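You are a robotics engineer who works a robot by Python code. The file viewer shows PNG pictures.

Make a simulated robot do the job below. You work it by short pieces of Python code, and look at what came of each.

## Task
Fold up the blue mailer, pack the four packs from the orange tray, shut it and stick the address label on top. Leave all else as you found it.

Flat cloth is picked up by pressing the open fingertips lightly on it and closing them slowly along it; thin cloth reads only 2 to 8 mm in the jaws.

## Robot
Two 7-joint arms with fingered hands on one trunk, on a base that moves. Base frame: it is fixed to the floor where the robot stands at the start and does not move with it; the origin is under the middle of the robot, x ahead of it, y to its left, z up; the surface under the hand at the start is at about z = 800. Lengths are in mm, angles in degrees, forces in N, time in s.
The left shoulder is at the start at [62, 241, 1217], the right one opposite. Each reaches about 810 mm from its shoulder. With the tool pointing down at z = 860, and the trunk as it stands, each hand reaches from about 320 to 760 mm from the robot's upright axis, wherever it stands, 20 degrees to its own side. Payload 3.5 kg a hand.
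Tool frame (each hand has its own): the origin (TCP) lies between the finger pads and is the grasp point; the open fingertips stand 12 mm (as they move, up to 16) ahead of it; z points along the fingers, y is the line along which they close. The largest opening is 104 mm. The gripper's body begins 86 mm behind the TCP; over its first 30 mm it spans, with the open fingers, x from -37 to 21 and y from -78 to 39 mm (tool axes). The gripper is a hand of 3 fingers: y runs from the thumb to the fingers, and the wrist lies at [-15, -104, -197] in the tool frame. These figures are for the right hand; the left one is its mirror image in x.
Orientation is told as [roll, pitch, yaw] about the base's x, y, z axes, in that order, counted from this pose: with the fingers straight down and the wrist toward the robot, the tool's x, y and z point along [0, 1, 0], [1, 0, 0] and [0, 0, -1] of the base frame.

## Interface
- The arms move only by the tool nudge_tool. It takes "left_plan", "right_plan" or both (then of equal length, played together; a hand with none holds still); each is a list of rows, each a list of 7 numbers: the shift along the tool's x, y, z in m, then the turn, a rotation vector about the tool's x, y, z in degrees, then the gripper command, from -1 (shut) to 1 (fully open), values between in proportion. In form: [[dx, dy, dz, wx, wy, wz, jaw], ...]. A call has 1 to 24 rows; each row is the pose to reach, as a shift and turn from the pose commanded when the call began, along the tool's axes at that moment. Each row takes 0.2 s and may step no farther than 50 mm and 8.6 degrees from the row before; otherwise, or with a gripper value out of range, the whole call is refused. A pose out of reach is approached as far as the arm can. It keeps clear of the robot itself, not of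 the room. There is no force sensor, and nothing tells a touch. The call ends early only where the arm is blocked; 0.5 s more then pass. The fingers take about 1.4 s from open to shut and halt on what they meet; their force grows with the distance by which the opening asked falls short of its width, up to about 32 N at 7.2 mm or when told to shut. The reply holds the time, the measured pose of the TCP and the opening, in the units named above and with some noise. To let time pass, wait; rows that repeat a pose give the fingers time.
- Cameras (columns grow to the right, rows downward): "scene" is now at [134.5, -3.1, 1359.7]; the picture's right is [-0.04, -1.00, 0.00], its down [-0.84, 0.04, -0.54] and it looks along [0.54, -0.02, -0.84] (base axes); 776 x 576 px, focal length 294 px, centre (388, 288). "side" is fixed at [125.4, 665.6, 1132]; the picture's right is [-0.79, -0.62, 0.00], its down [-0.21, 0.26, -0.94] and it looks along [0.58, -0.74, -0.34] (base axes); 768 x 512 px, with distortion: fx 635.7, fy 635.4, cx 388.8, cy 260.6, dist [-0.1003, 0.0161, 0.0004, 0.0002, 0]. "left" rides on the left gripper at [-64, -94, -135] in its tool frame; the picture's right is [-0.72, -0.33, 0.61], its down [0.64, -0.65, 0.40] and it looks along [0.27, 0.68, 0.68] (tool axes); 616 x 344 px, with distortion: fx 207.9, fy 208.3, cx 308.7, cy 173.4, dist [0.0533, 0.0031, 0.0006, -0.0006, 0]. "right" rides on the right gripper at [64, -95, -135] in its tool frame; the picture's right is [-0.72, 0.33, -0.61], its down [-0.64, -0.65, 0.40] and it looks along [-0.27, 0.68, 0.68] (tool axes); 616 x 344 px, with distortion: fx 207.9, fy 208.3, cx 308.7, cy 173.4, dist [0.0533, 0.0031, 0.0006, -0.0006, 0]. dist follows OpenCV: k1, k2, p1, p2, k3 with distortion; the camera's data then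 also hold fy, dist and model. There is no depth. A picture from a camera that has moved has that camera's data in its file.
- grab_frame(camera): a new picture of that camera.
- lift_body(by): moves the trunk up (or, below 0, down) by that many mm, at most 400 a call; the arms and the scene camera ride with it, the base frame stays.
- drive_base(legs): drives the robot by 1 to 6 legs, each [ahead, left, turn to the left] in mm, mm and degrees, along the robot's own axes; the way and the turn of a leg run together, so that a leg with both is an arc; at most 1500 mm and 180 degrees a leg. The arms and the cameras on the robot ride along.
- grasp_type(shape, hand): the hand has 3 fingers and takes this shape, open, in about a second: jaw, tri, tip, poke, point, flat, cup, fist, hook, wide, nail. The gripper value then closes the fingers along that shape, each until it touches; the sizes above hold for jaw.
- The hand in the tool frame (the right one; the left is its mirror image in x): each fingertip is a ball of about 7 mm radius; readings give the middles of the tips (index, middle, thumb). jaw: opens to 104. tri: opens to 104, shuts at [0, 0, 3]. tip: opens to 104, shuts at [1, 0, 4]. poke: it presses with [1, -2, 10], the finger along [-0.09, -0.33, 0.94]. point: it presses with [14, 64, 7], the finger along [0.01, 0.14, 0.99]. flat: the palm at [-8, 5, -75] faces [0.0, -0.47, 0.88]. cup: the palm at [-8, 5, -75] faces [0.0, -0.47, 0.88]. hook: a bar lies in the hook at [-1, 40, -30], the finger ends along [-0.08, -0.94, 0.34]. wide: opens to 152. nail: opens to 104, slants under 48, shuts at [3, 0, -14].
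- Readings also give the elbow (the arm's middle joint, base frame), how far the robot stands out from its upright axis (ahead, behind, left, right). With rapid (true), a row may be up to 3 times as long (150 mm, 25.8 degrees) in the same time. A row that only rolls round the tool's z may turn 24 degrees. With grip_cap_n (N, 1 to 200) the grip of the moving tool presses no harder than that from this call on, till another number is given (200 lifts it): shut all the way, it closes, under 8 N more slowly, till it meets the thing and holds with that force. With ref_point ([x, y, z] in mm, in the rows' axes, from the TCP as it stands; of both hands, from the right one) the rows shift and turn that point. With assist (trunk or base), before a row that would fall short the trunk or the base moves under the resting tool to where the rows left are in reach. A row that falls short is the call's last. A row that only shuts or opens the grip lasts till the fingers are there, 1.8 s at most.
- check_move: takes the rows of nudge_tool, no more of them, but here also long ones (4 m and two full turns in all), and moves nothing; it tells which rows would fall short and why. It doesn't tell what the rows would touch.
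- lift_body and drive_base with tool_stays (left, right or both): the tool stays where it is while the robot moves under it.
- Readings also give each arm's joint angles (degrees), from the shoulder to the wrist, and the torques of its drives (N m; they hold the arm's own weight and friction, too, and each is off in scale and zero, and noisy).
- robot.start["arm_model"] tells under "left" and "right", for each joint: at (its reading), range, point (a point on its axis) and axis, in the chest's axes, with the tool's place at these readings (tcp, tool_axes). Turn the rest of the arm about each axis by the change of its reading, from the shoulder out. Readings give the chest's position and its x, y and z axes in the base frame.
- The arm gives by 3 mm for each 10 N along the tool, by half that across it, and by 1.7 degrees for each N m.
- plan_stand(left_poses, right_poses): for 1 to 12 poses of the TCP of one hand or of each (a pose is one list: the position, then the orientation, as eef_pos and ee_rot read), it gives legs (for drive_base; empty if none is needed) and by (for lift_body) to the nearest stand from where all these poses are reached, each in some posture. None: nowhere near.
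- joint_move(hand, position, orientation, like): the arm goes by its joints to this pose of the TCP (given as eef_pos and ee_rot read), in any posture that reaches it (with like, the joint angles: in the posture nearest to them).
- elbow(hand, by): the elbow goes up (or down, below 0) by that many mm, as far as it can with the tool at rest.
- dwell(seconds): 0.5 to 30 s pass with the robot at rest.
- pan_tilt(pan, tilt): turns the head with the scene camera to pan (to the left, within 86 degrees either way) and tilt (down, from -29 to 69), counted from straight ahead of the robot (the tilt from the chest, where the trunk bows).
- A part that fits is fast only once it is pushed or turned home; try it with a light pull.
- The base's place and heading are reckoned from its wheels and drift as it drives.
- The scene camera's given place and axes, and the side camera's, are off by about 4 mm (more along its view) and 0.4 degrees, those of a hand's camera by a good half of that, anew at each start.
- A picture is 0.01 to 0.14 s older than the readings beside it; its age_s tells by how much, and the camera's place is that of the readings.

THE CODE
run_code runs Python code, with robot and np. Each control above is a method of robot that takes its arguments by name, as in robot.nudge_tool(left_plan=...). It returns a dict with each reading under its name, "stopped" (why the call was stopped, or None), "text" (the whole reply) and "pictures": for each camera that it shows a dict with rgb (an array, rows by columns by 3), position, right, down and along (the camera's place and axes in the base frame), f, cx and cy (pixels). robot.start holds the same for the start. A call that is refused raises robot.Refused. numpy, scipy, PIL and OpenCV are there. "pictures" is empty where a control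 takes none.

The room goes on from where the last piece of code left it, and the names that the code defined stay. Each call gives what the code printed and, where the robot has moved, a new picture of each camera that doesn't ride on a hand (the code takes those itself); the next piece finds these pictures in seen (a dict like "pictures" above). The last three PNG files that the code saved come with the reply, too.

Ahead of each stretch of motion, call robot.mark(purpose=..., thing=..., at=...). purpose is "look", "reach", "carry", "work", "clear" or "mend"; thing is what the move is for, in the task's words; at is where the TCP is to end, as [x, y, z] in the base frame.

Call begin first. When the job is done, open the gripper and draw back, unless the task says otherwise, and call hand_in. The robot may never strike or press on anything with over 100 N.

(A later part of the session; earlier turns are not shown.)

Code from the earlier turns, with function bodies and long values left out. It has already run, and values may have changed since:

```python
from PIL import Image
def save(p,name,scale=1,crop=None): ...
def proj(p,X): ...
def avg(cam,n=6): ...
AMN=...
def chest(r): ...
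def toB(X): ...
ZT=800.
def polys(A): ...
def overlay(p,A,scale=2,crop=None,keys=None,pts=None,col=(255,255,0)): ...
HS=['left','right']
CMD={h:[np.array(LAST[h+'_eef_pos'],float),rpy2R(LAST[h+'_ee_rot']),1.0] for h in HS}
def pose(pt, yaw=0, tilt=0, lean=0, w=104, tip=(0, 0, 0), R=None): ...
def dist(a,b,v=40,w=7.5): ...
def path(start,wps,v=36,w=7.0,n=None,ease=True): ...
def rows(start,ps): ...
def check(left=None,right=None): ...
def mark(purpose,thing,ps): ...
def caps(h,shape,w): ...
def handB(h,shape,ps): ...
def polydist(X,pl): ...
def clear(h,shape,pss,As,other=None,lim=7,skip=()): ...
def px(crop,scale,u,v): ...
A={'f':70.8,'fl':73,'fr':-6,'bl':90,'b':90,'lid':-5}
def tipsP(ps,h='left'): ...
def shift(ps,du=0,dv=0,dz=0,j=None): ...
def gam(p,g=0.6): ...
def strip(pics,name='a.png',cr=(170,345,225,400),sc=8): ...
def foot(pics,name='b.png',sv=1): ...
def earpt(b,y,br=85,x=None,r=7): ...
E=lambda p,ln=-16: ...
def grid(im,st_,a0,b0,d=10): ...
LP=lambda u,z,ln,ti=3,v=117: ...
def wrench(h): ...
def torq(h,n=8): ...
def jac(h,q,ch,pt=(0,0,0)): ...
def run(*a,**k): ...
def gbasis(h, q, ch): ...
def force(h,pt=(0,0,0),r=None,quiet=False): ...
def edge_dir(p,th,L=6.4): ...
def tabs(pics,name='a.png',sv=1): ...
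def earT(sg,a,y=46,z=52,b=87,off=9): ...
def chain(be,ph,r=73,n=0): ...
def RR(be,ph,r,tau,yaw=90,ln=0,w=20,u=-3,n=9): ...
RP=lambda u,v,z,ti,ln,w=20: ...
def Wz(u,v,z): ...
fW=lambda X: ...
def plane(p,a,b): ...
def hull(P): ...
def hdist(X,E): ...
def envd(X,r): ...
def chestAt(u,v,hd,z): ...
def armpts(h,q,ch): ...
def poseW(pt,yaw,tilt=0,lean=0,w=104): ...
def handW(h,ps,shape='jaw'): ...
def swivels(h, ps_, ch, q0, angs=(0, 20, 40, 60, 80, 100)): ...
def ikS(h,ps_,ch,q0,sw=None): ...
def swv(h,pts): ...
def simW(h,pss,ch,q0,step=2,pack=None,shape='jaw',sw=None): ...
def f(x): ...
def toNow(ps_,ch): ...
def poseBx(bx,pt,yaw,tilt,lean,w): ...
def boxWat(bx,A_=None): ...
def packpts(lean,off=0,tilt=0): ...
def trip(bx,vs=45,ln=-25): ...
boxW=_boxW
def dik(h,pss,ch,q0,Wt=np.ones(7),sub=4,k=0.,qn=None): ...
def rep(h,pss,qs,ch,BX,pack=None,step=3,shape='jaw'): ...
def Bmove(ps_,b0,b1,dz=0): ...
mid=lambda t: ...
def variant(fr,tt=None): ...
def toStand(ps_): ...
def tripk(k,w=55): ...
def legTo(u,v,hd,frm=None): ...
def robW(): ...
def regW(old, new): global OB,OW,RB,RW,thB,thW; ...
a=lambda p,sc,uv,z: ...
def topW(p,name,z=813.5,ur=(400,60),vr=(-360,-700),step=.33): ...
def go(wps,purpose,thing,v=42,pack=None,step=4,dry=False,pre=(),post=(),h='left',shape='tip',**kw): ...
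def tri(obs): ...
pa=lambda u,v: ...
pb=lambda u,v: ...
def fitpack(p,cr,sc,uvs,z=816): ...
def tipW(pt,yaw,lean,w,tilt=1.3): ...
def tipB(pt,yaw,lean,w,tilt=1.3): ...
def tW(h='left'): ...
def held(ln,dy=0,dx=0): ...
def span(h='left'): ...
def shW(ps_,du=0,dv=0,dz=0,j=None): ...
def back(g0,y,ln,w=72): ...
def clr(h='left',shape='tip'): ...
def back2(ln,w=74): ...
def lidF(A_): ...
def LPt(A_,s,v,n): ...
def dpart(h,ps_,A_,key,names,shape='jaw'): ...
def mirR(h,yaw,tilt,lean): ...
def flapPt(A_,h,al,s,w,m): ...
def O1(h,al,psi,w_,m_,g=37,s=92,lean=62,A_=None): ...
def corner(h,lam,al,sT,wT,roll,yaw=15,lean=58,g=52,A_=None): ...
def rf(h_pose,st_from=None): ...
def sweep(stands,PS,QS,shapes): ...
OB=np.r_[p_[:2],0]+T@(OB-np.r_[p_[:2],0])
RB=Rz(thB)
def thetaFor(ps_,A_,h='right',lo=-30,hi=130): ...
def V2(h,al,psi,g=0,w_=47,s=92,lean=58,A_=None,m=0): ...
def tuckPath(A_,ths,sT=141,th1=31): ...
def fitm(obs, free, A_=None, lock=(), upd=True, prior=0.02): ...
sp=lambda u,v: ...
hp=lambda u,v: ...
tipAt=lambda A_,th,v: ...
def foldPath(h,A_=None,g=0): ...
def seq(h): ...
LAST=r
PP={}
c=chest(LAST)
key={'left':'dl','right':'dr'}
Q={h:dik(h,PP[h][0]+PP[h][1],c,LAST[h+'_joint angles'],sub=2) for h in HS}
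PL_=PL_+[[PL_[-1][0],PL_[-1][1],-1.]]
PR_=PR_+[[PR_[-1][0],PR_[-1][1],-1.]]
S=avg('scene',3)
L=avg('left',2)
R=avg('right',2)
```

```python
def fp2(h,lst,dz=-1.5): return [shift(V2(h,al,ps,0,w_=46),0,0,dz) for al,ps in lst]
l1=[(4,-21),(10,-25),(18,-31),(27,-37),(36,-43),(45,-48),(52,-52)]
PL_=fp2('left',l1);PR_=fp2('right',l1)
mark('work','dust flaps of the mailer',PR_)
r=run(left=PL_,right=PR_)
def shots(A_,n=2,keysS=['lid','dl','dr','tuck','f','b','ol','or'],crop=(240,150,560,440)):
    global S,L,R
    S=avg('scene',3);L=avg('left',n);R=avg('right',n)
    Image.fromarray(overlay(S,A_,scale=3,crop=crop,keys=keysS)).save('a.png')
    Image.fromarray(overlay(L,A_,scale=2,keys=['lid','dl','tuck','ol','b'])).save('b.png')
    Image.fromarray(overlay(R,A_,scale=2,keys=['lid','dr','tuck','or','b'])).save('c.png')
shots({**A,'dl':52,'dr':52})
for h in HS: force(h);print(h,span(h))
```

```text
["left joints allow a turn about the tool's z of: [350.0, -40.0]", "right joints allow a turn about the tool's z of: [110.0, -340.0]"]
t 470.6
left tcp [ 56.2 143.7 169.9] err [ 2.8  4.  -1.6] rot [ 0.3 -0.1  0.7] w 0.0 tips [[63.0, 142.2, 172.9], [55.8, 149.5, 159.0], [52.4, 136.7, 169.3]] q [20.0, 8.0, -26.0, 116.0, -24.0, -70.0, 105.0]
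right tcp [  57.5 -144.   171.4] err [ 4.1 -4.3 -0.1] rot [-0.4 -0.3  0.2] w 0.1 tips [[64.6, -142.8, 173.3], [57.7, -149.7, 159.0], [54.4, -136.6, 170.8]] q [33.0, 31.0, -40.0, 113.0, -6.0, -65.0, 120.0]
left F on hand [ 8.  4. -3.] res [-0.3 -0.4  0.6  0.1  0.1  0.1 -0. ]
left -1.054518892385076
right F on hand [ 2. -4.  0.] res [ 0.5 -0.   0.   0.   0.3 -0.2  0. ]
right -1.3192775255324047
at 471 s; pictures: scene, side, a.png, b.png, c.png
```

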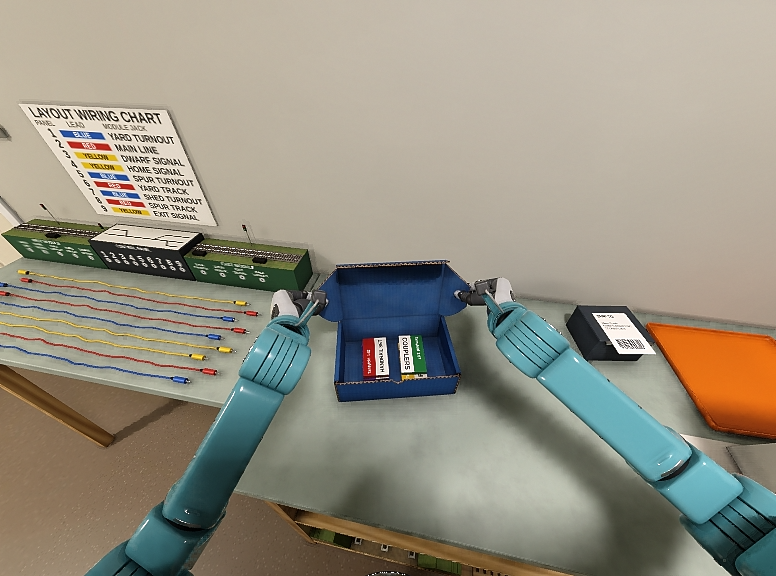

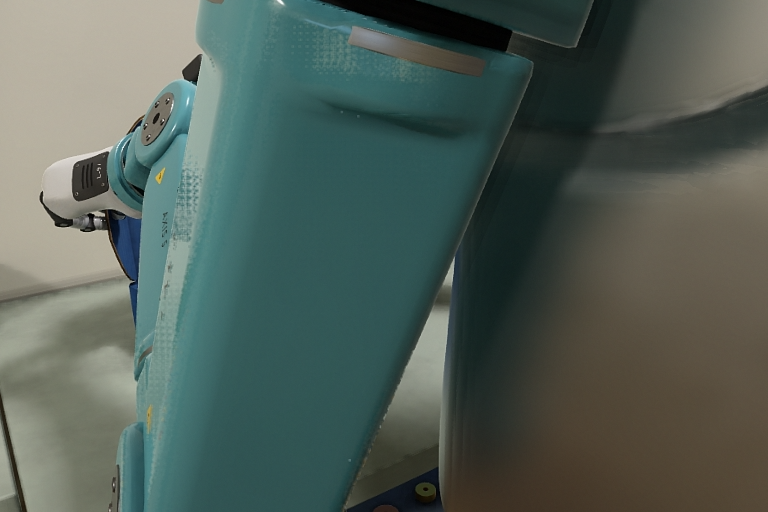

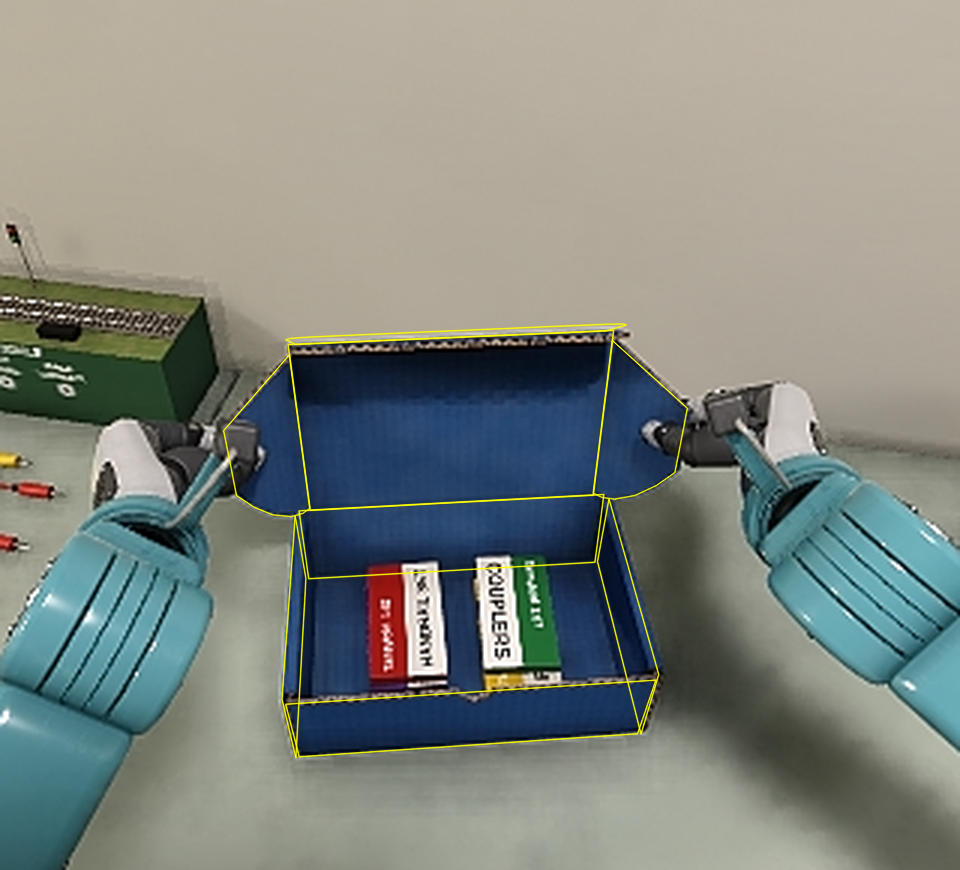

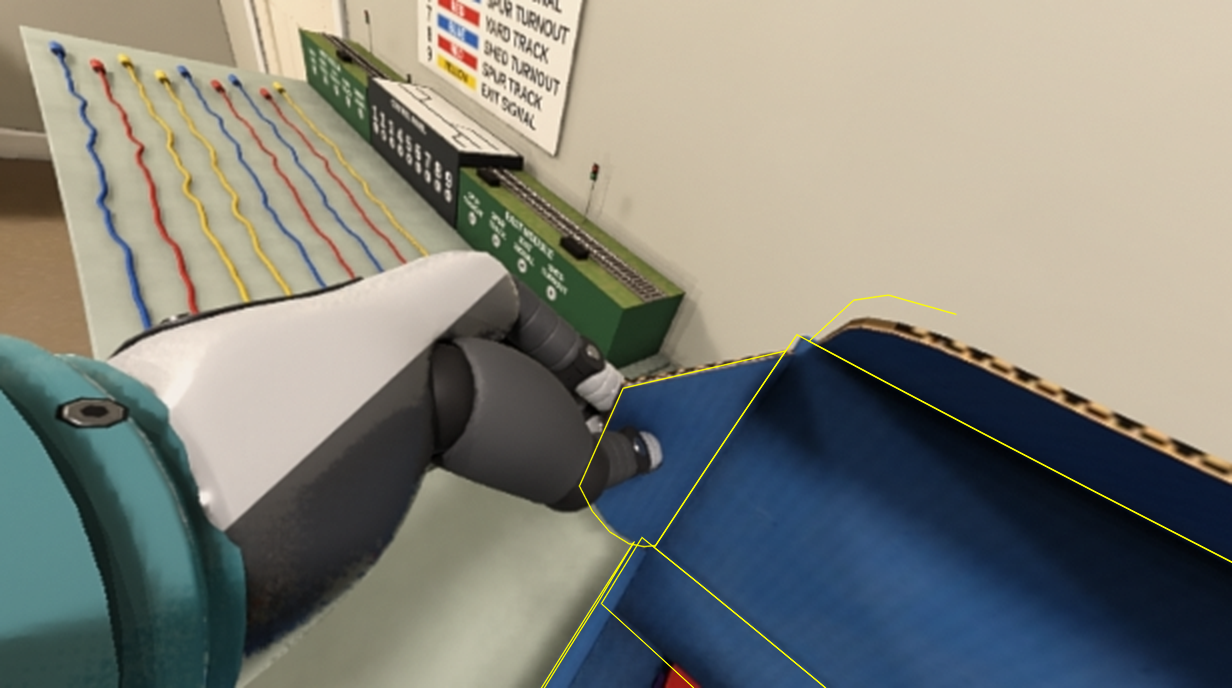

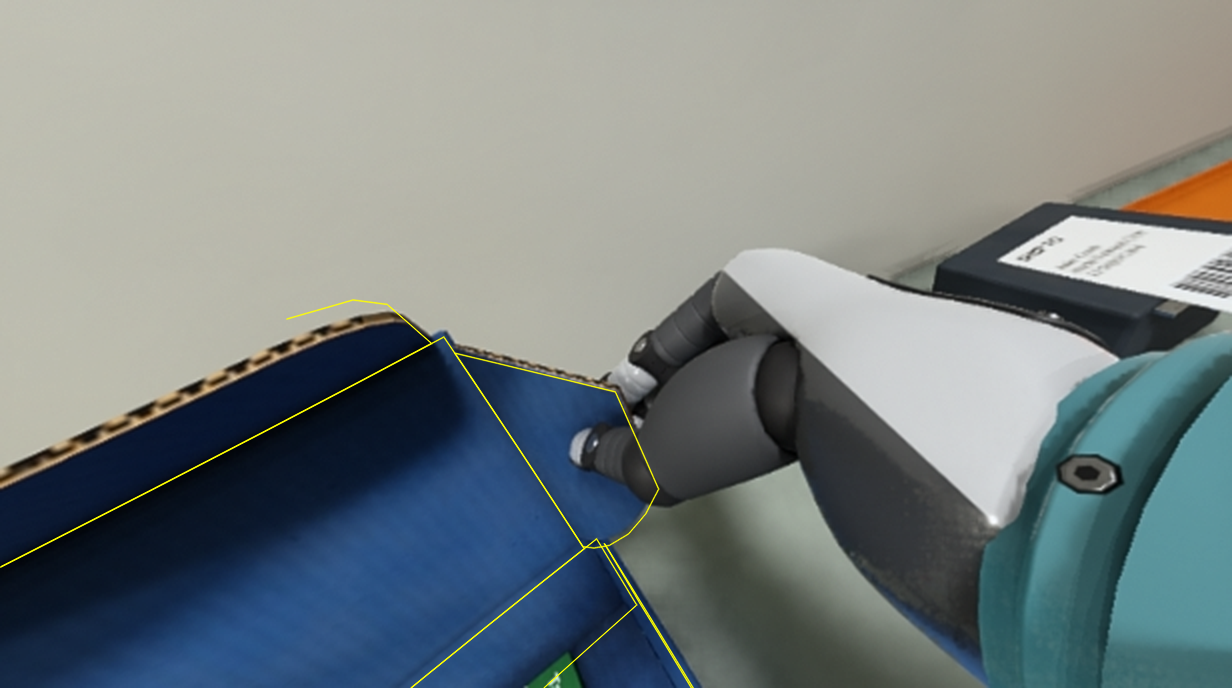

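```python
pts,nm=caps('right','jaw',0)
for n_ in dict.fromkeys(nm):
    m=nm==n_;print(n_,pts[m].min(0).round(),pts[m].max(0).round())
def DP(h,lam,al,psi,lean,g=0,w_=46,s=92,tilt=0):
    A_={**A,'lid':180-lam-A['b'],'dl':al,'dr':al,'tuck':60}
    y,t,l=mirR(h,psi,tilt,lean)
    return pose(flapPt(A_,h,al,s,w_,0),y,t,l,w=g,tip=(0,0,3.5)),A_
def mind(h,ps_,A_,keys,shape='jaw'):
    X,r_,nm=handB(h,shape,ps_);PL=polys(A_);o=[]
    for k in keys:
        d=polydist(X,PL[k])-r_-1.5;j=d.argmin();o.append(f'{k}:{nm[j]} {d[j]:.0f}')
    return ', '.join(o)
for lam in [80,65,55,48,43]:
    for psi in [-60,-70]:
        for lean in [58,70,80,90]:
            ps_,A_=DP('right',lam,94,psi,lean)
            print(lam,psi,lean,mind('right',ps_,A_,['tuck','lid','f','or','ir']))
```

```text
indextip [ 6.  7. -6.  7.] [ 7. 19.  4.  8.]
index [  7.  19. -76.   8.] [11. 32. -6. 10.]
palm [ -16.  -55. -130.   13.] [ 11.  33. -76.  32.]
middletip [-12.   7.  -5.   7.] [-11.  22.   4.   8.]
middle [-14.  22. -79.   8.] [-12.  42.  -5.  10.]
thumbtip [  0. -23. -14.   7.] [ 0. -8.  3.  8.]
thumb [  0. -33. -50.  10.] [  0. -23. -14.  10.]
thumbbase [  0. -36. -82.  11.] [  0. -33. -50.  17.]
wrist [ -15. -104. -197.   38.] [ -15.  -68. -148.   48.]
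cam [  15.  -97. -158.    8.] [  64.  -80. -138.   19.]
80 -60 58 tuck:palm 48, lid:indextip 29, f:thumb 105, or:middletip 61, ir:middletip 61
80 -60 70 tuck:index 55, lid:indextip 30, f:palm 84, or:middletip 61, ir:middletip 60
80 -60 80 tuck:indextip 56, lid:indextip 30, f:palm 66, or:middletip 60, ir:middletip 60
80 -60 90 tuck:indextip 56, lid:indextip 31, f:palm 46, or:palm 45, ir:palm 48
80 -70 58 tuck:palm 45, lid:indextip 30, f:palm 104, or:middletip 61, ir:middletip 61
80 -70 70 tuck:index 56, lid:indextip 31, f:palm 83, or:middletip 61, ir:middletip 60
80 -70 80 tuck:indextip 56, lid:indextip 31, f:palm 64, or:middletip 60, ir:middletip 60
80 -70 90 tuck:indextip 56, lid:indextip 32, f:palm 45, or:palm 44, ir:palm 45
65 -60 58 tuck:thumbbase 28, lid:indextip 28, f:thumb 79, or:middletip 43, ir:middletip 43
65 -60 70 tuck:thumbbase 44, lid:indextip 29, f:palm 69, or:middletip 42, ir:middletip 42
65 -60 80 tuck:thumbbase 55, lid:indextip 29, f:palm 53, or:middletip 41, ir:middletip 41
65 -60 90 tuck:indextip 57, lid:indextip 30, f:palm 36, or:palm 35, ir:palm 40
65 -70 58 tuck:thumbbase 25, lid:indextip 29, f:thumb 80, or:middletip 43, ir:middletip 43
65 -70 70 tuck:thumbbase 41, lid:indextip 30, f:palm 67, or:middletip 42, ir:middletip 42
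65 -70 80 tuck:thumbbase 54, lid:indextip 30, f:palm 50, or:middletip 41, ir:middletip 41
65 -70 90 tuck:indextip 57, lid:indextip 31, f:palm 33, or:palm 32, ir:palm 35
55 -60 58 tuck:thumbbase 14, lid:indextip 27, f:thumb 61, or:middletip 28, ir:middletip 28
55 -60 70 tuck:thumbbase 30, lid:indextip 28, f:thumb 54, or:middletip 27, ir:middletip 27
55 -60 80 tuck:thumbbase 43, lid:indextip 29, f:palm 43, or:middletip 26, ir:middletip 26
55 -60 90 tuck:thumbbase 54, lid:indextip 30, f:palm 29, or:middletip 25, ir:middletip 26
55 -70 58 tuck:thumbbase 10, lid:indextip 29, f:thumb 63, or:middletip 28, ir:middletip 28
55 -70 70 tuck:thumbbase 27, lid:indextip 29, f:palm 54, or:middletip 27, ir:middletip 27
55 -70 80 tuck:thumbbase 40, lid:indextip 30, f:palm 40, or:middletip 26, ir:middletip 26
55 -70 90 tuck:thumbbase 52, lid:indextip 30, f:palm 25, or:palm 24, ir:middletip 26
48 -60 58 tuck:thumbbase 4, lid:index 27, f:thumb 49, or:middletip 17, ir:middletip 16
48 -60 70 tuck:thumbbase 20, lid:indextip 28, f:thumb 42, or:middletip 16, ir:middletip 15
48 -60 80 tuck:thumbbase 33, lid:indextip 29, f:thumbbase 33, or:middletip 15, ir:middletip 15
48 -60 90 tuck:thumbbase 45, lid:indextip 29, f:thumbbase 22, or:middletip 14, ir:middletip 15
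48 -70 58 tuck:thumbbase -1, lid:indextip 28, f:thumb 50, or:middletip 17, ir:middletip 16
48 -70 70 tuck:thumbbase 16, lid:indextip 29, f:thumb 42, or:middletip 16, ir:middletip 15
48 -70 80 tuck:thumbbase 30, lid:indextip 29, f:thumbbase 33, or:middletip 15, ir:middletip 15
48 -70 90 tuck:thumbbase 43, lid:indextip 30, f:palm 21, or:middletip 14, ir:middletip 15
43 -60 58 tuck:thumbbase -3, lid:index 26, f:thumb 40, or:middletip 9, ir:middletip 8
43 -60 70 tuck:thumbbase 13, lid:indextip 28, f:thumb 33, or:middletip 7, ir:middletip 7
43 -60 80 tuck:thumbbase 27, lid:indextip 29, f:thumbbase 24, or:middletip 6, ir:middletip 6
43 -60 90 tuck:thumbbase 39, lid:indextip 29, f:thumbbase 14, or:middletip 6, ir:middletip 6
43 -70 58 tuck:thumbbase -8, lid:indextip 28, f:thumb 41, or:middletip 9, ir:middletip 8
43 -70 70 tuck:thumbbase 9, lid:indextip 29, f:thumb 33, or:middletip 7, ir:middletip 7
43 -70 80 tuck:thumbbase 23, lid:indextip 29, f:thumbbase 24, or:middletip 6, ir:middletip 6
43 -70 90 tuck:thumbbase 36, lid:indextip 30, f:thumbbase 14, or:middletip 6, ir:middletip 6
at 471 s; pictures: none, as the robot has not moved
```

```python
S52,L52,R52=S,L,R
# tuck angle from the hand pictures
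for th in [60,64,68]:
    A_={**A,'tuck':th}
    for nm_,p,idx in (('L',L,[4,5,6]),('R',R,[1,2,3])):
        print(th,nm_,(proj(p,polys(A_)['tuck'][idx]@RB.T+OB)*2).round().tolist())
A['tuck']=64
def DP(h,lam,al,psi,lean,g=0,w_=46,s=92,tilt=0):
    A_={**A,'lid':180-lam-A['b'],'dl':al,'dr':al}
    y,t,l=mirR(h,psi,tilt,lean)
    return pose(flapPt(A_,h,al,s,w_,0),y,t,l,w=g,tip=(0,0,3.5)),A_
sch=[(95,61,-56,58),(94.5,71,-60,59),(94,81,-63,60),(92,90,-65,61),(88,97,-67,62),(82,99,-68,64),(75,99,-68,66),(68,99,-68,68),(61,98,-67,71),(55,97,-66,73),(50,96,-65,75),(46,95,-65,77)]
c=chest(LAST);PP={};Q={}
for h in HS:
    PP[h]=[DP(h,*x)[0] for x in sch]
    Q[h]=dik(h,PP[h],c,LAST[h+'_joint angles'],sub=2)
    rep(h,PP[h],Q[h],c,boxW(),step=2)
    print([round(float(dist(a_,b_,50,8.6)),2) for a_,b_ in zip([CMD[h]]+PP[h][:-1],PP[h])])
for i,x in enumerate(sch):
    Xl,rl=armpts('left',Q['left'][i],c);Xr,rr=armpts('right',Q['right'][i],c)
    D=np.linalg.norm(Xl[:,None]-Xr[None],axis=2)-rl[:,None]-rr[None]
    Hl,r1,n1=handB('left','jaw',PP['left'][i]);Hr,r2,n2=handB('right','jaw',PP['right'][i])
    D2=np.linalg.norm(Hl[:,None]-Hr[None],axis=2)-r1[:,None]-r2[None]
    ps_,A_=DP('right',*x)
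    print(x,D.min().round(),D2.min().round(),mind('right',ps_,A_,['tuck','f','or']),(toB(ps_[0])-[0,0,ZT]).round())
print(robot.check_move(left_plan=rows(CMD['left'],PP['left']),right_plan=rows(CMD['right'],PP['right']))['text'])
```

```text
60 L [[939.0, 337.0], [874.0, 314.0], [843.0, 314.0]]
60 R [[396.0, 318.0], [365.0, 319.0], [301.0, 341.0]]
64 L [[926.0, 356.0], [863.0, 330.0], [835.0, 325.0]]
64 R [[403.0, 329.0], [375.0, 334.0], [314.0, 360.0]]
68 L [[912.0, 374.0], [852.0, 346.0], [828.0, 337.0]]
68 R [[411.0, 341.0], [386.0, 350.0], [327.0, 378.0]]
0 [ 74 352 973] [ 19   5 -28 116 -30 -74 107] e 0 sw 11 arm box 149 hand box 26
2 [ 73 335 973] [ 19  -1 -31 113 -42 -76 114] e 0 sw 6 arm box 145 hand box 34
4 [ 67 319 968] [ 17  -4 -34 111 -51 -77 120] e 0 sw 3 arm box 143 hand box 44
6 [ 49 312 955] [ 12  -3 -37 111 -57 -73 128] e 0 sw 1 arm box 135 hand box 57
8 [ 33 308 936] [  8   1 -39 110 -62 -68 139] e 0 sw 2 arm box 126 hand box 38
10 [ 23 306 918] [  5   4 -40 108 -66 -63 148] e 0 sw 3 arm box 120 hand box 20
11 [ 21 306 911] [  4   5 -40 106 -69 -61 153] e 0 sw 3 arm box 118 hand box 13
[0.47, 0.48, 0.37, 0.26, 0.26, 0.26, 0.25, 0.25, 0.37, 0.26, 0.26, 0.23]
0 [158  98 973] [ 32  27 -41 115 -11 -71 122] e 0 sw 41 arm board 111 hand box 24
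2 [146 111 973] [ 31  21 -43 114 -22 -78 126] e 0 sw 35 arm board 136 hand box 33
4 [133 120 968] [ 29  17 -45 113 -30 -81 131] e 0 sw 31 arm box 143 hand box 44
6 [114 115 955] [ 24  18 -47 115 -37 -78 137] e 0 sw 30 arm box 135 hand box 57
8 [ 98 109 936] [ 19  21 -49 114 -45 -72 146] e 0 sw 30 arm box 126 hand box 38
10 [ 90 105 918] [ 16  23 -50 112 -50 -65 155] e 0 sw 31 arm box 120 hand box 20
11 [ 87 103 911] [ 14  23 -50 110 -54 -64 160] e 0 sw 31 arm box 118 hand box 13
[0.47, 0.48, 0.37, 0.26, 0.26, 0.26, 0.25, 0.25, 0.37, 0.26, 0.26, 0.23]
(95, 61, -56, 58) 186.0 161.0 tuck:indextip 59, f:palm 125, or:middletip 76 [  49. -133.  173.]
(94.5, 71, -60, 59) 144.0 131.0 tuck:indextip 57, f:palm 119, or:middletip 75 [  44. -126.  173.]
(94, 81, -63, 60) 108.0 105.0 tuck:indextip 56, f:palm 115, or:middletip 73 [  42. -118.  173.]
(92, 90, -65, 61) 80.0 84.0 tuck:index 54, f:palm 111, or:middletip 72 [  38. -111.  171.]
(88, 97, -67, 62) 56.0 64.0 tuck:index 52, f:palm 106, or:middletip 69 [  32. -105.  168.]
(82, 99, -68, 64) 47.0 56.0 tuck:palm 51, f:palm 96, or:middletip 63 [  22. -103.  162.]
(75, 99, -68, 66) 49.0 58.0 tuck:palm 45, f:palm 84, or:middletip 56 [  13. -104.  155.]
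(68, 99, -68, 68) 51.0 59.0 tuck:thumbbase 38, f:palm 73, or:middletip 47 [   4. -104.  146.]
(61, 98, -67, 71) 62.0 71.0 tuck:thumbbase 33, f:palm 61, or:middletip 37 [  -4. -104.  136.]
(55, 97, -66, 73) 73.0 81.0 tuck:thumbbase 28, f:palm 51, or:middletip 27 [ -10. -105.  126.]
(50, 96, -65, 75) 83.0 92.0 tuck:thumbbase 24, f:thumbbase 41, or:middletip 19 [ -14. -106.  118.]
(46, 95, -65, 77) 86.0 94.0 tuck:thumbbase 21, f:thumbbase 33, or:middletip 12 [ -17. -107.  111.]
every row is in reach
left fingertips at the last pose, as now bent (base frame): [[661.0, 328.0, 915.0], [658.0, 331.0, 899.0], [654.0, 320.0, 910.0]]
right fingertips at the last pose, as now bent (base frame): [[656.0, 112.0, 915.0], [652.0, 110.0, 898.0], [648.0, 121.0, 910.0]]
at 471 s; pictures: scene, side
```

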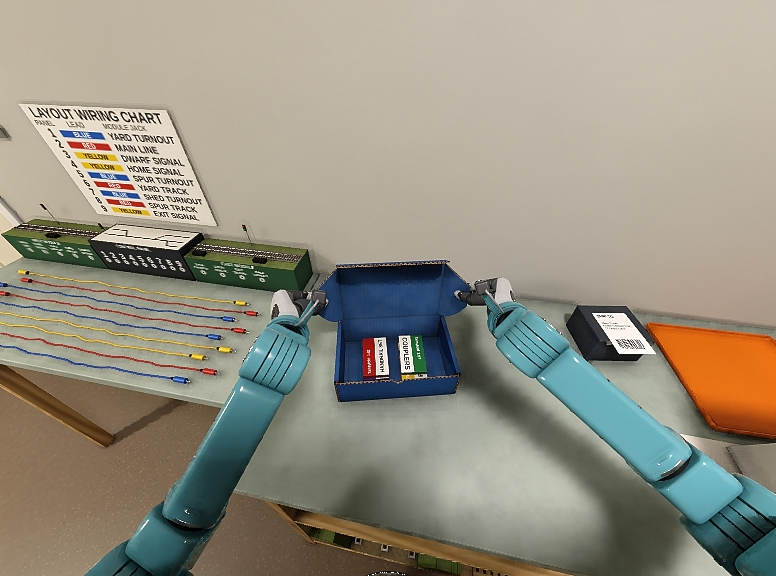

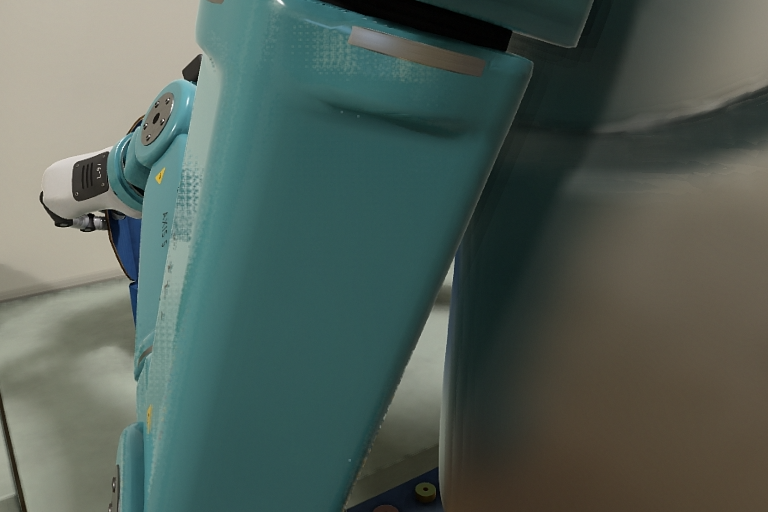

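```python
A['tuck']=61
sch=[(95,62,-57,58),(94.5,73,-62,59),(93,84,-66,60),(90,93,-68,62),(85,98,-69,64),(79,99,-69,66)]
PP={h:[shift(DP(h,*x)[0],0,0,-2) for x in sch] for h in HS}
t=robot.check_move(left_plan=rows(CMD['left'],PP['left']),right_plan=rows(CMD['right'],PP['right']))['text'];print(t.split('\n')[0])
if t.startswith('every row'):
    mark('work','dust flaps of the mailer',PP['right'])
    r=run(left=PP['left'],right=PP['right'])
    shots(DP('right',79,94,-69,66)[1])
    for h in HS: force(h);print(h,span(h))
```

```text
every row is in reach
["left joints allow a turn about the tool's z of: [210.0, -30.0]", "right joints allow a turn about the tool's z of: [80.0, -220.0]"]
t 472.3
left tcp [ 21.1 110.3 158.6] err [3.1 6.9 1.4] rot [ 0.2 -0.4  1.9] w 0.0 tips [[29.4, 111.8, 162.9], [20.2, 112.8, 146.9], [21.2, 99.7, 159.1]] q [22.0, 6.0, -47.0, 109.0, -51.0, -86.0, 138.0]
right tcp [  20.9 -111.4  160.2] err [ 2.9 -8.   3. ] rot [-0.6 -0.5 -1.5] w 0.1 tips [[29.6, -115.0, 164.1], [22.2, -116.7, 149.4], [20.5, -102.8, 161.6]] q [25.0, 17.0, -46.0, 113.0, -38.0, -79.0, 137.0]
left F on hand [ 7. 15.  1.] res [-0.8 -0.6  1.9  1.2  0.5  0.2 -0.2]
left 1.5933760305638707
right F on hand [  3. -12.   5.] res [ 0.3  1.5 -0.1  0.8  0.5  0.2 -0. ]
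right 1.9470061824290088
at 472 s; pictures: scene, side, a.png, b.png, c.png
```

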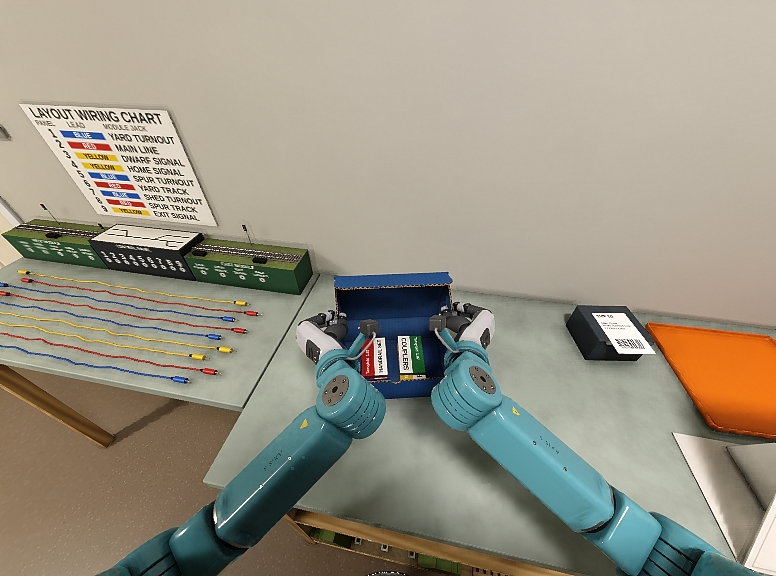

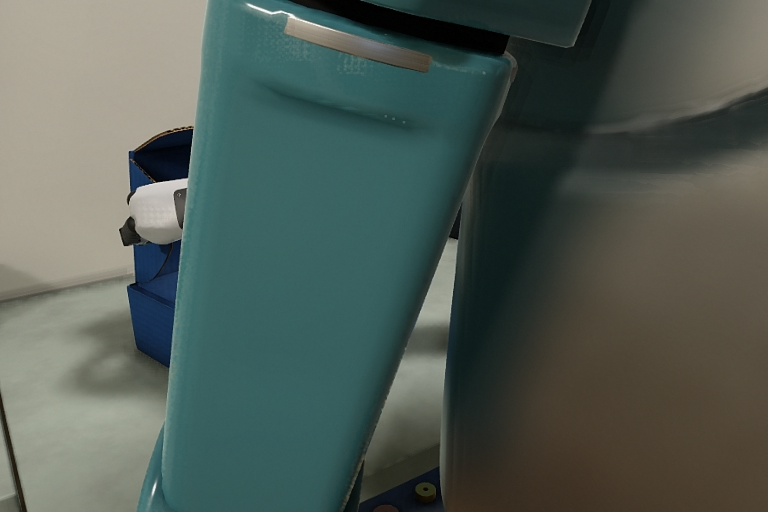

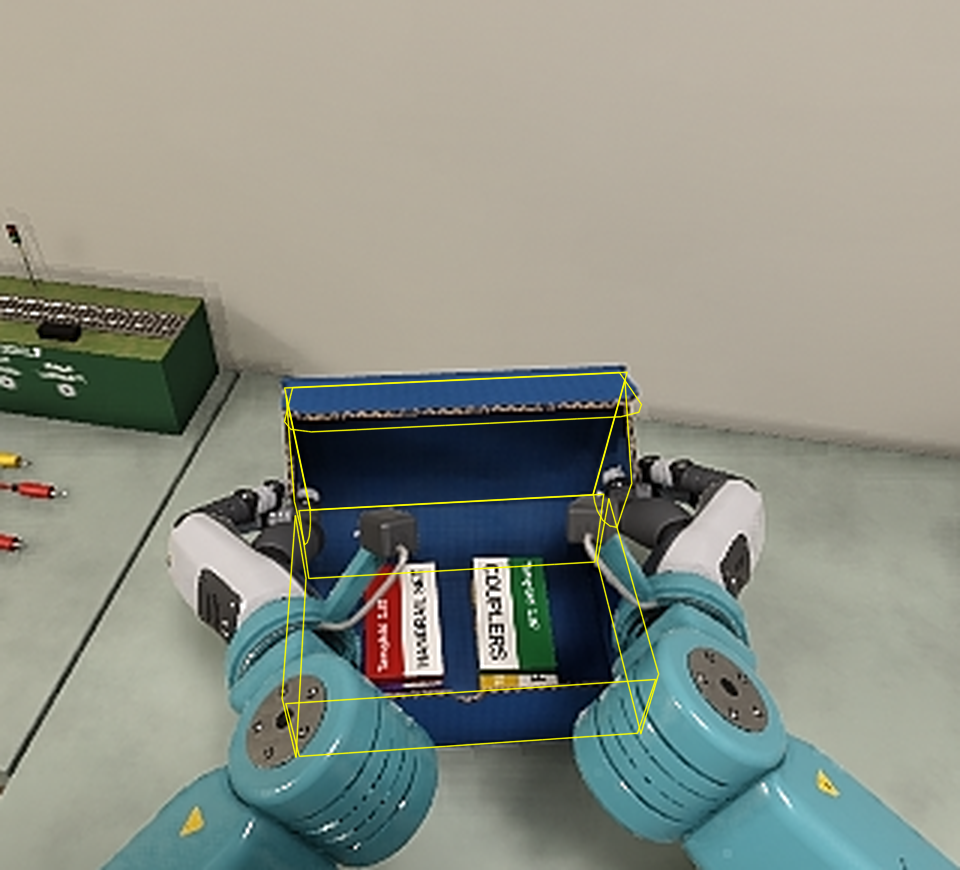

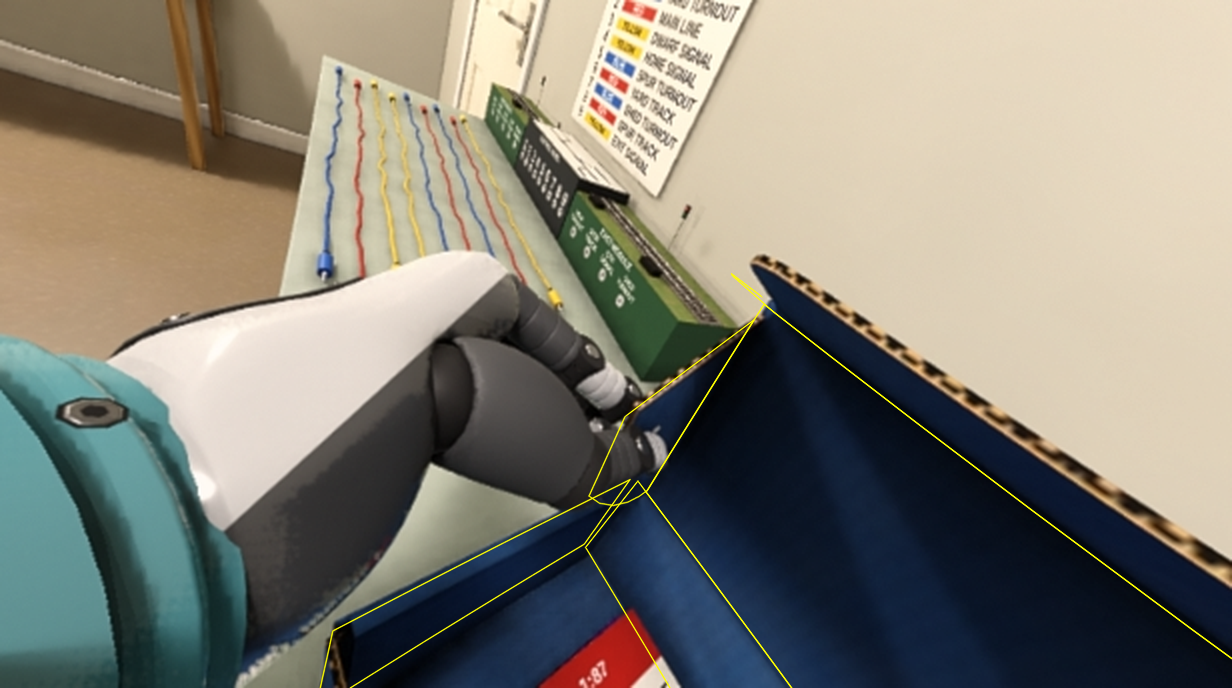

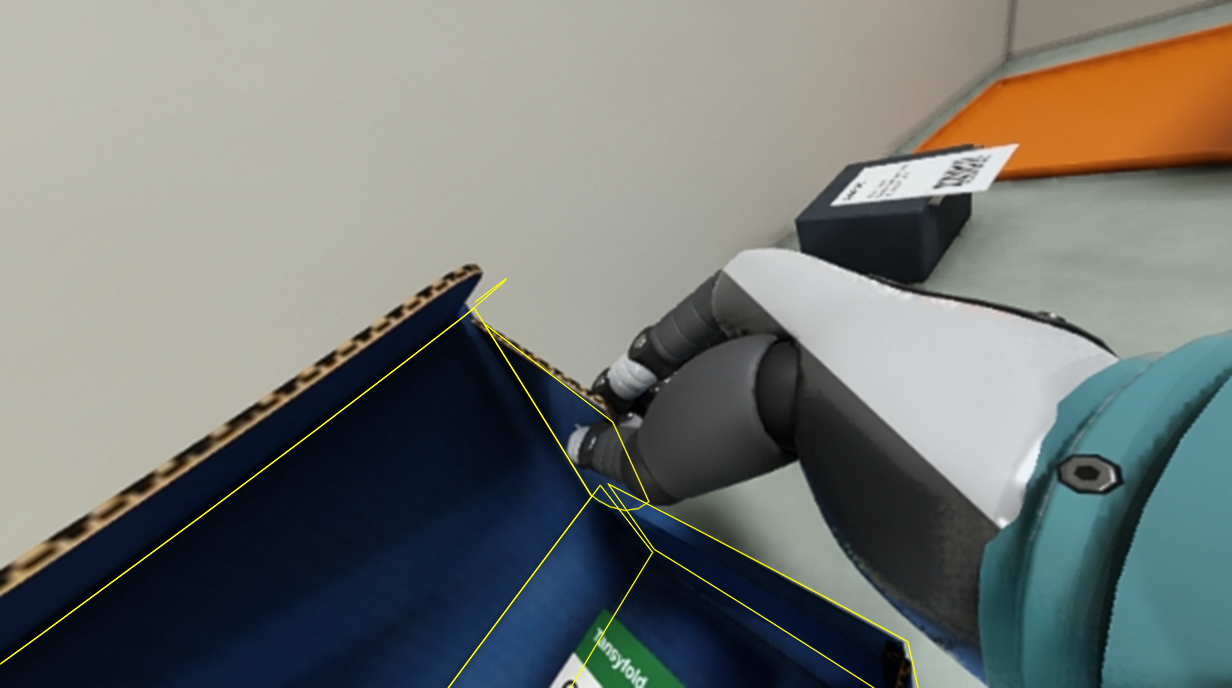

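```python
S53,L53,R53=avg('scene',8),avg('left',5),avg('right',5)
save(gam(S53['rgb'],0.6) if gam.__code__.co_argcount>1 else gam(S53['rgb']),'a.png',6,(310,255,480,375))
def g2(p,g=.55): return (255*(p['rgb']/255.)**g).astype(np.uint8)
save(g2(S53,.7),'a.png',6,(310,255,480,375))
save(g2(L53),'b.png',5,(250,110,430,290))
save(g2(R53),'c.png',5,(190,110,370,290))
```

```text
Traceback (most recent call last):
  File "code321", line 2, in <module>
    save(gam(S53['rgb'],0.6) if gam.__code__.co_argcount>1 else gam(S53['rgb']),'a.png',6,(310,255,480,375))
         ~~~^^^^^^^^^^^^^^^^
  File "code176", line 3, in gam
    q=dict(p);q['rgb']=(255*(p['rgb']/255.)**g).astype(np.uint8);return q
ValueError: dictionary update sequence element #0 has length 776; 2 is required
at 472 s; pictures: none, as the robot has not moved
```

```python
save(gam(S53,.7),'a.png',6,(310,255,480,375))
save(gam(L53,.55),'b.png',5,(250,110,430,290))
save(gam(R53,.55),'c.png',5,(190,110,370,290))
```

```text
at 472 s; pictures: a.png, b.png, c.png
```

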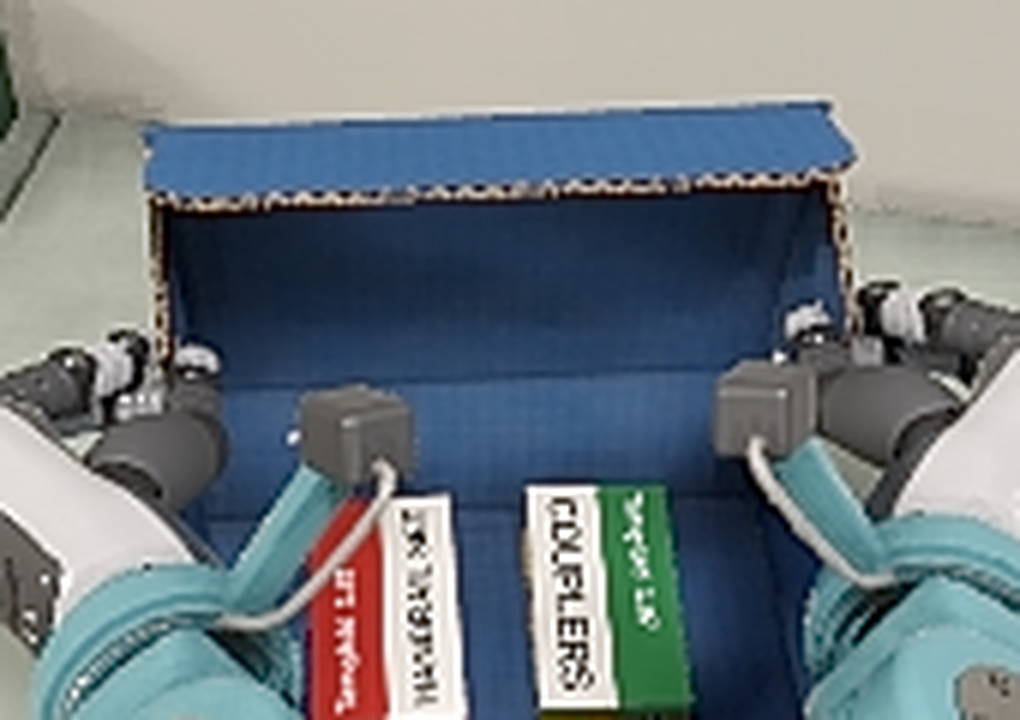

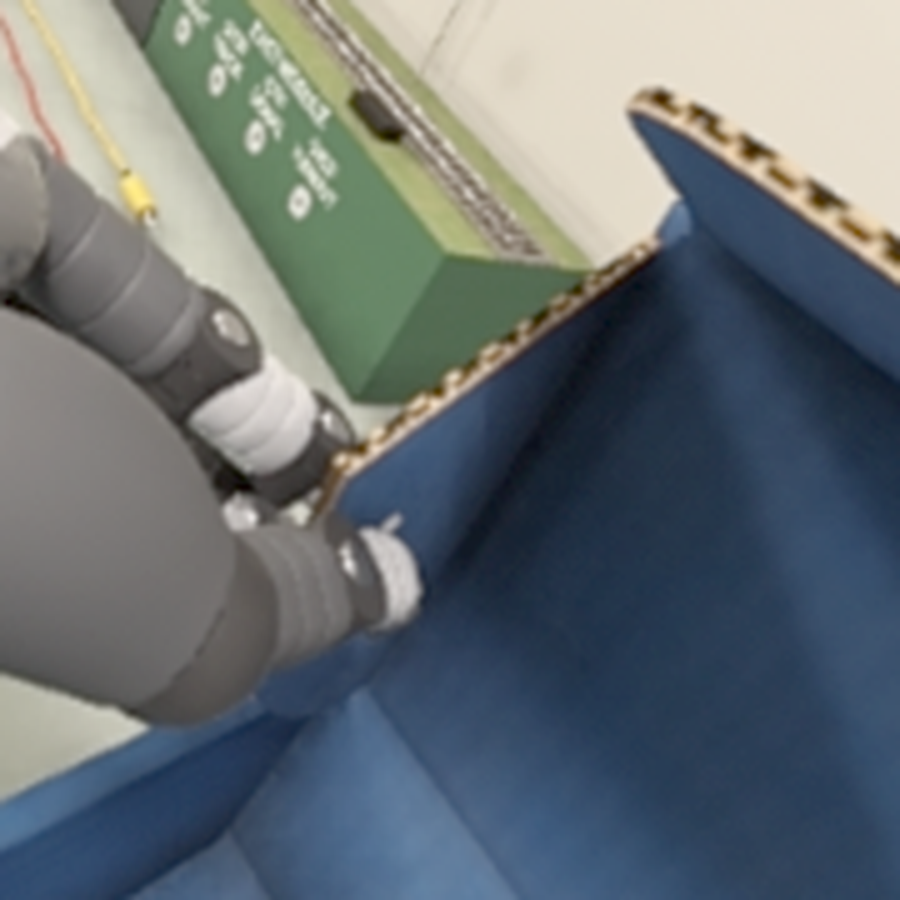

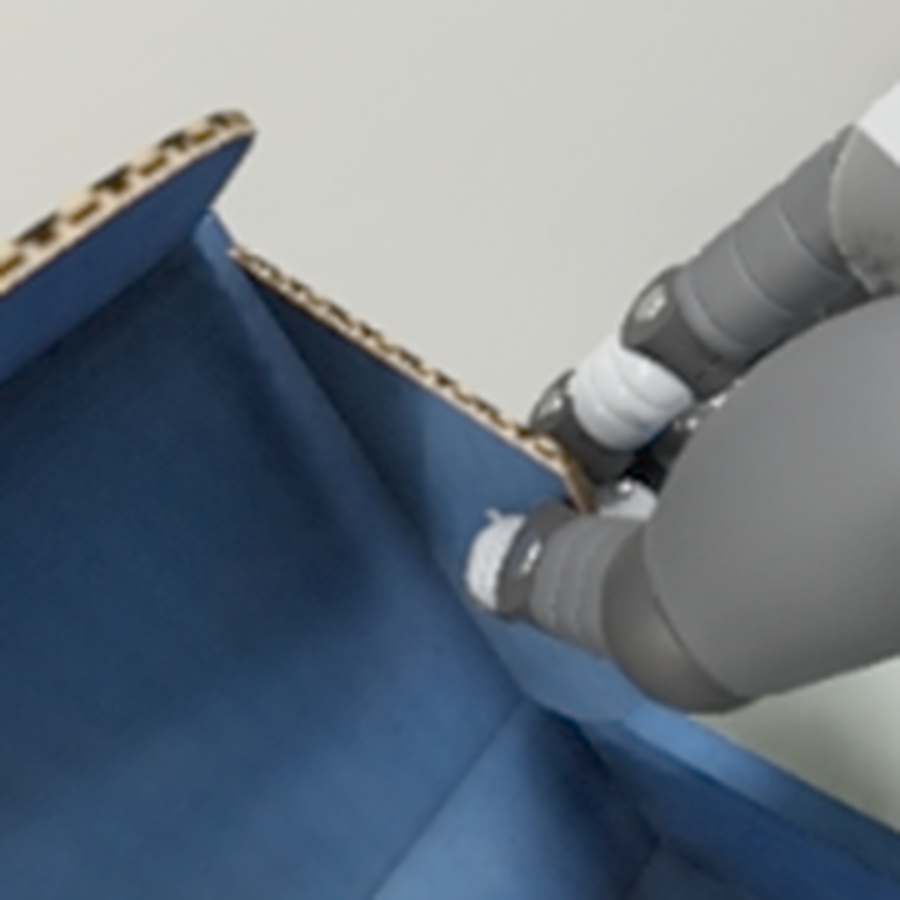

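```python
cl=(250,110,430,290);cr=(190,110,370,290);csn=(310,255,480,375)
obs=[(L53,px(cl,5,338,468),'dl',6),(L53,px(cl,5,655,245),'dl',7),(L53,px(cl,5,683,205),'lid',2),(L53,px(cl,5,232,828),(74.5,112,3)),(L53,px(cl,5,362,695),'lid',3),
     (R53,px(cr,5,562,455),'dr',6),(R53,px(cr,5,235,255),'dr',7),(R53,px(cr,5,210,213),'lid',1),(R53,px(cr,5,522,700),'lid',0),(R53,px(cr,5,660,835),(74.5,-112,3)),
     (S53,px(csn,6,147,135),'lid',2),(S53,px(csn,6,828,107),'lid',1),
     (L53,px(cl,5,645,100),'tuck',5),(R53,px(cr,5,240,120),'tuck',2)]
A2={**A,'lid':16,'dl':93,'dr':93}
x=fitm(obs[:-2],['b','lid','dl','dr'],A_=A2,upd=False,prior=.1)
x=fitm(obs,['b','lid','dl','dr','tuck'],A_=A2,upd=False,prior=.1)
```

```text
[ 4.4 -0.7  0.7] {'b': 87.8, 'lid': 10.9, 'dl': 93.1, 'dr': 90.9} res [0.2, -0.2, -0.4, -0.6, -0.8, -0.3, -0.0, 0.8, 0.2, -2.8, 0.1, 0.1, 0.3, -0.9, 0.2, -0.2, 0.6, -2.2, -0.7, 1.2, 0.5, -0.3, 0.3, -1.7]
[ 4.1 -0.4  0.5] {'b': 86.7, 'lid': 12.1, 'dl': 93.1, 'dr': 90.3, 'tuck': 59.6} res [0.6, -0.5, -0.2, -0.7, -0.6, -0.4, -0.1, 0.7, 0.7, -3.3, 0.0, 0.1, -0.1, -0.7, -0.2, 0.1, 0.1, -2.2, -0.5, 1.5, 0.4, -0.5, 0.2, -1.7, -0.6, -0.4, 1.9, -2.6]
at 472 s; pictures: none, as the robot has not moved
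```

```python
A['b']=86
sch=[(74,100,-69,67.5),(68,100,-69,69),(62,100,-68.5,71),(57,100,-68,73)]
PP={h:[shift(DP(h,*x)[0],1,(2.5 if h=='right' else 0),-2) for x in sch] for h in HS}
t=robot.check_move(left_plan=rows(CMD['left'],PP['left']),right_plan=rows(CMD['right'],PP['right']))['text'];print(t.split('\n')[0])
if t.startswith('every row'):
    mark('work','lid of the mailer',PP['right'])
    r=run(left=PP['left'],right=PP['right'])
    S54,L54,R54=avg('scene',6),avg('left',4),avg('right',4)
    A2=DP('right',59,93,-69,66)[1]
    Image.fromarray(overlay(gam(S54,.7),A2,scale=5,crop=(300,255,490,415),keys=['lid','tuck','f'])).save('a.png')
    save(gam(L54,.55),'b.png',4,(210,90,450,310))
    save(gam(R54,.55),'c.png',4,(170,90,410,310))
    for h in HS: force(h);print(h,span(h))
```

```text
every row is in reach
["left joints allow a turn about the tool's z of: [360.0, -50.0]", "right joints allow a turn about the tool's z of: [100.0, -350.0]"]
t 473.5
left tcp [ -7.1 108.3 130.5] err [1.9 5.6 2.7] rot [ 0.1 -1.1  2.2] w 0.0 tips [[1.4, 110.7, 135.7], [-5.0, 111.9, 119.9], [-7.2, 98.6, 130.2]] q [16.0, 9.0, -51.0, 107.0, -61.0, -80.0, 152.0]
right tcp [  -7.4 -109.4  132.4] err [ 1.5 -9.2  4.6] rot [-0.4 -0.8 -1.6] w 0.1 tips [[0.8, -113.0, 137.1], [-2.1, -115.1, 125.9], [-7.8, -100.8, 132.8]] q [17.0, 20.0, -49.0, 112.0, -50.0, -72.0, 152.0]
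left F on hand [ 1. 16.  7.] res [-0.4 -0.8  1.6  1.7  0.8 -0.1 -0.2]
left 2.254999206601058
right F on hand [ -2. -15.   7.] res [ 0.5  0.7 -0.   0.9  0.6 -0.1 -0.1]
right 2.072732579736929
at 474 s; pictures: scene, side, a.png, b.png, c.png
```

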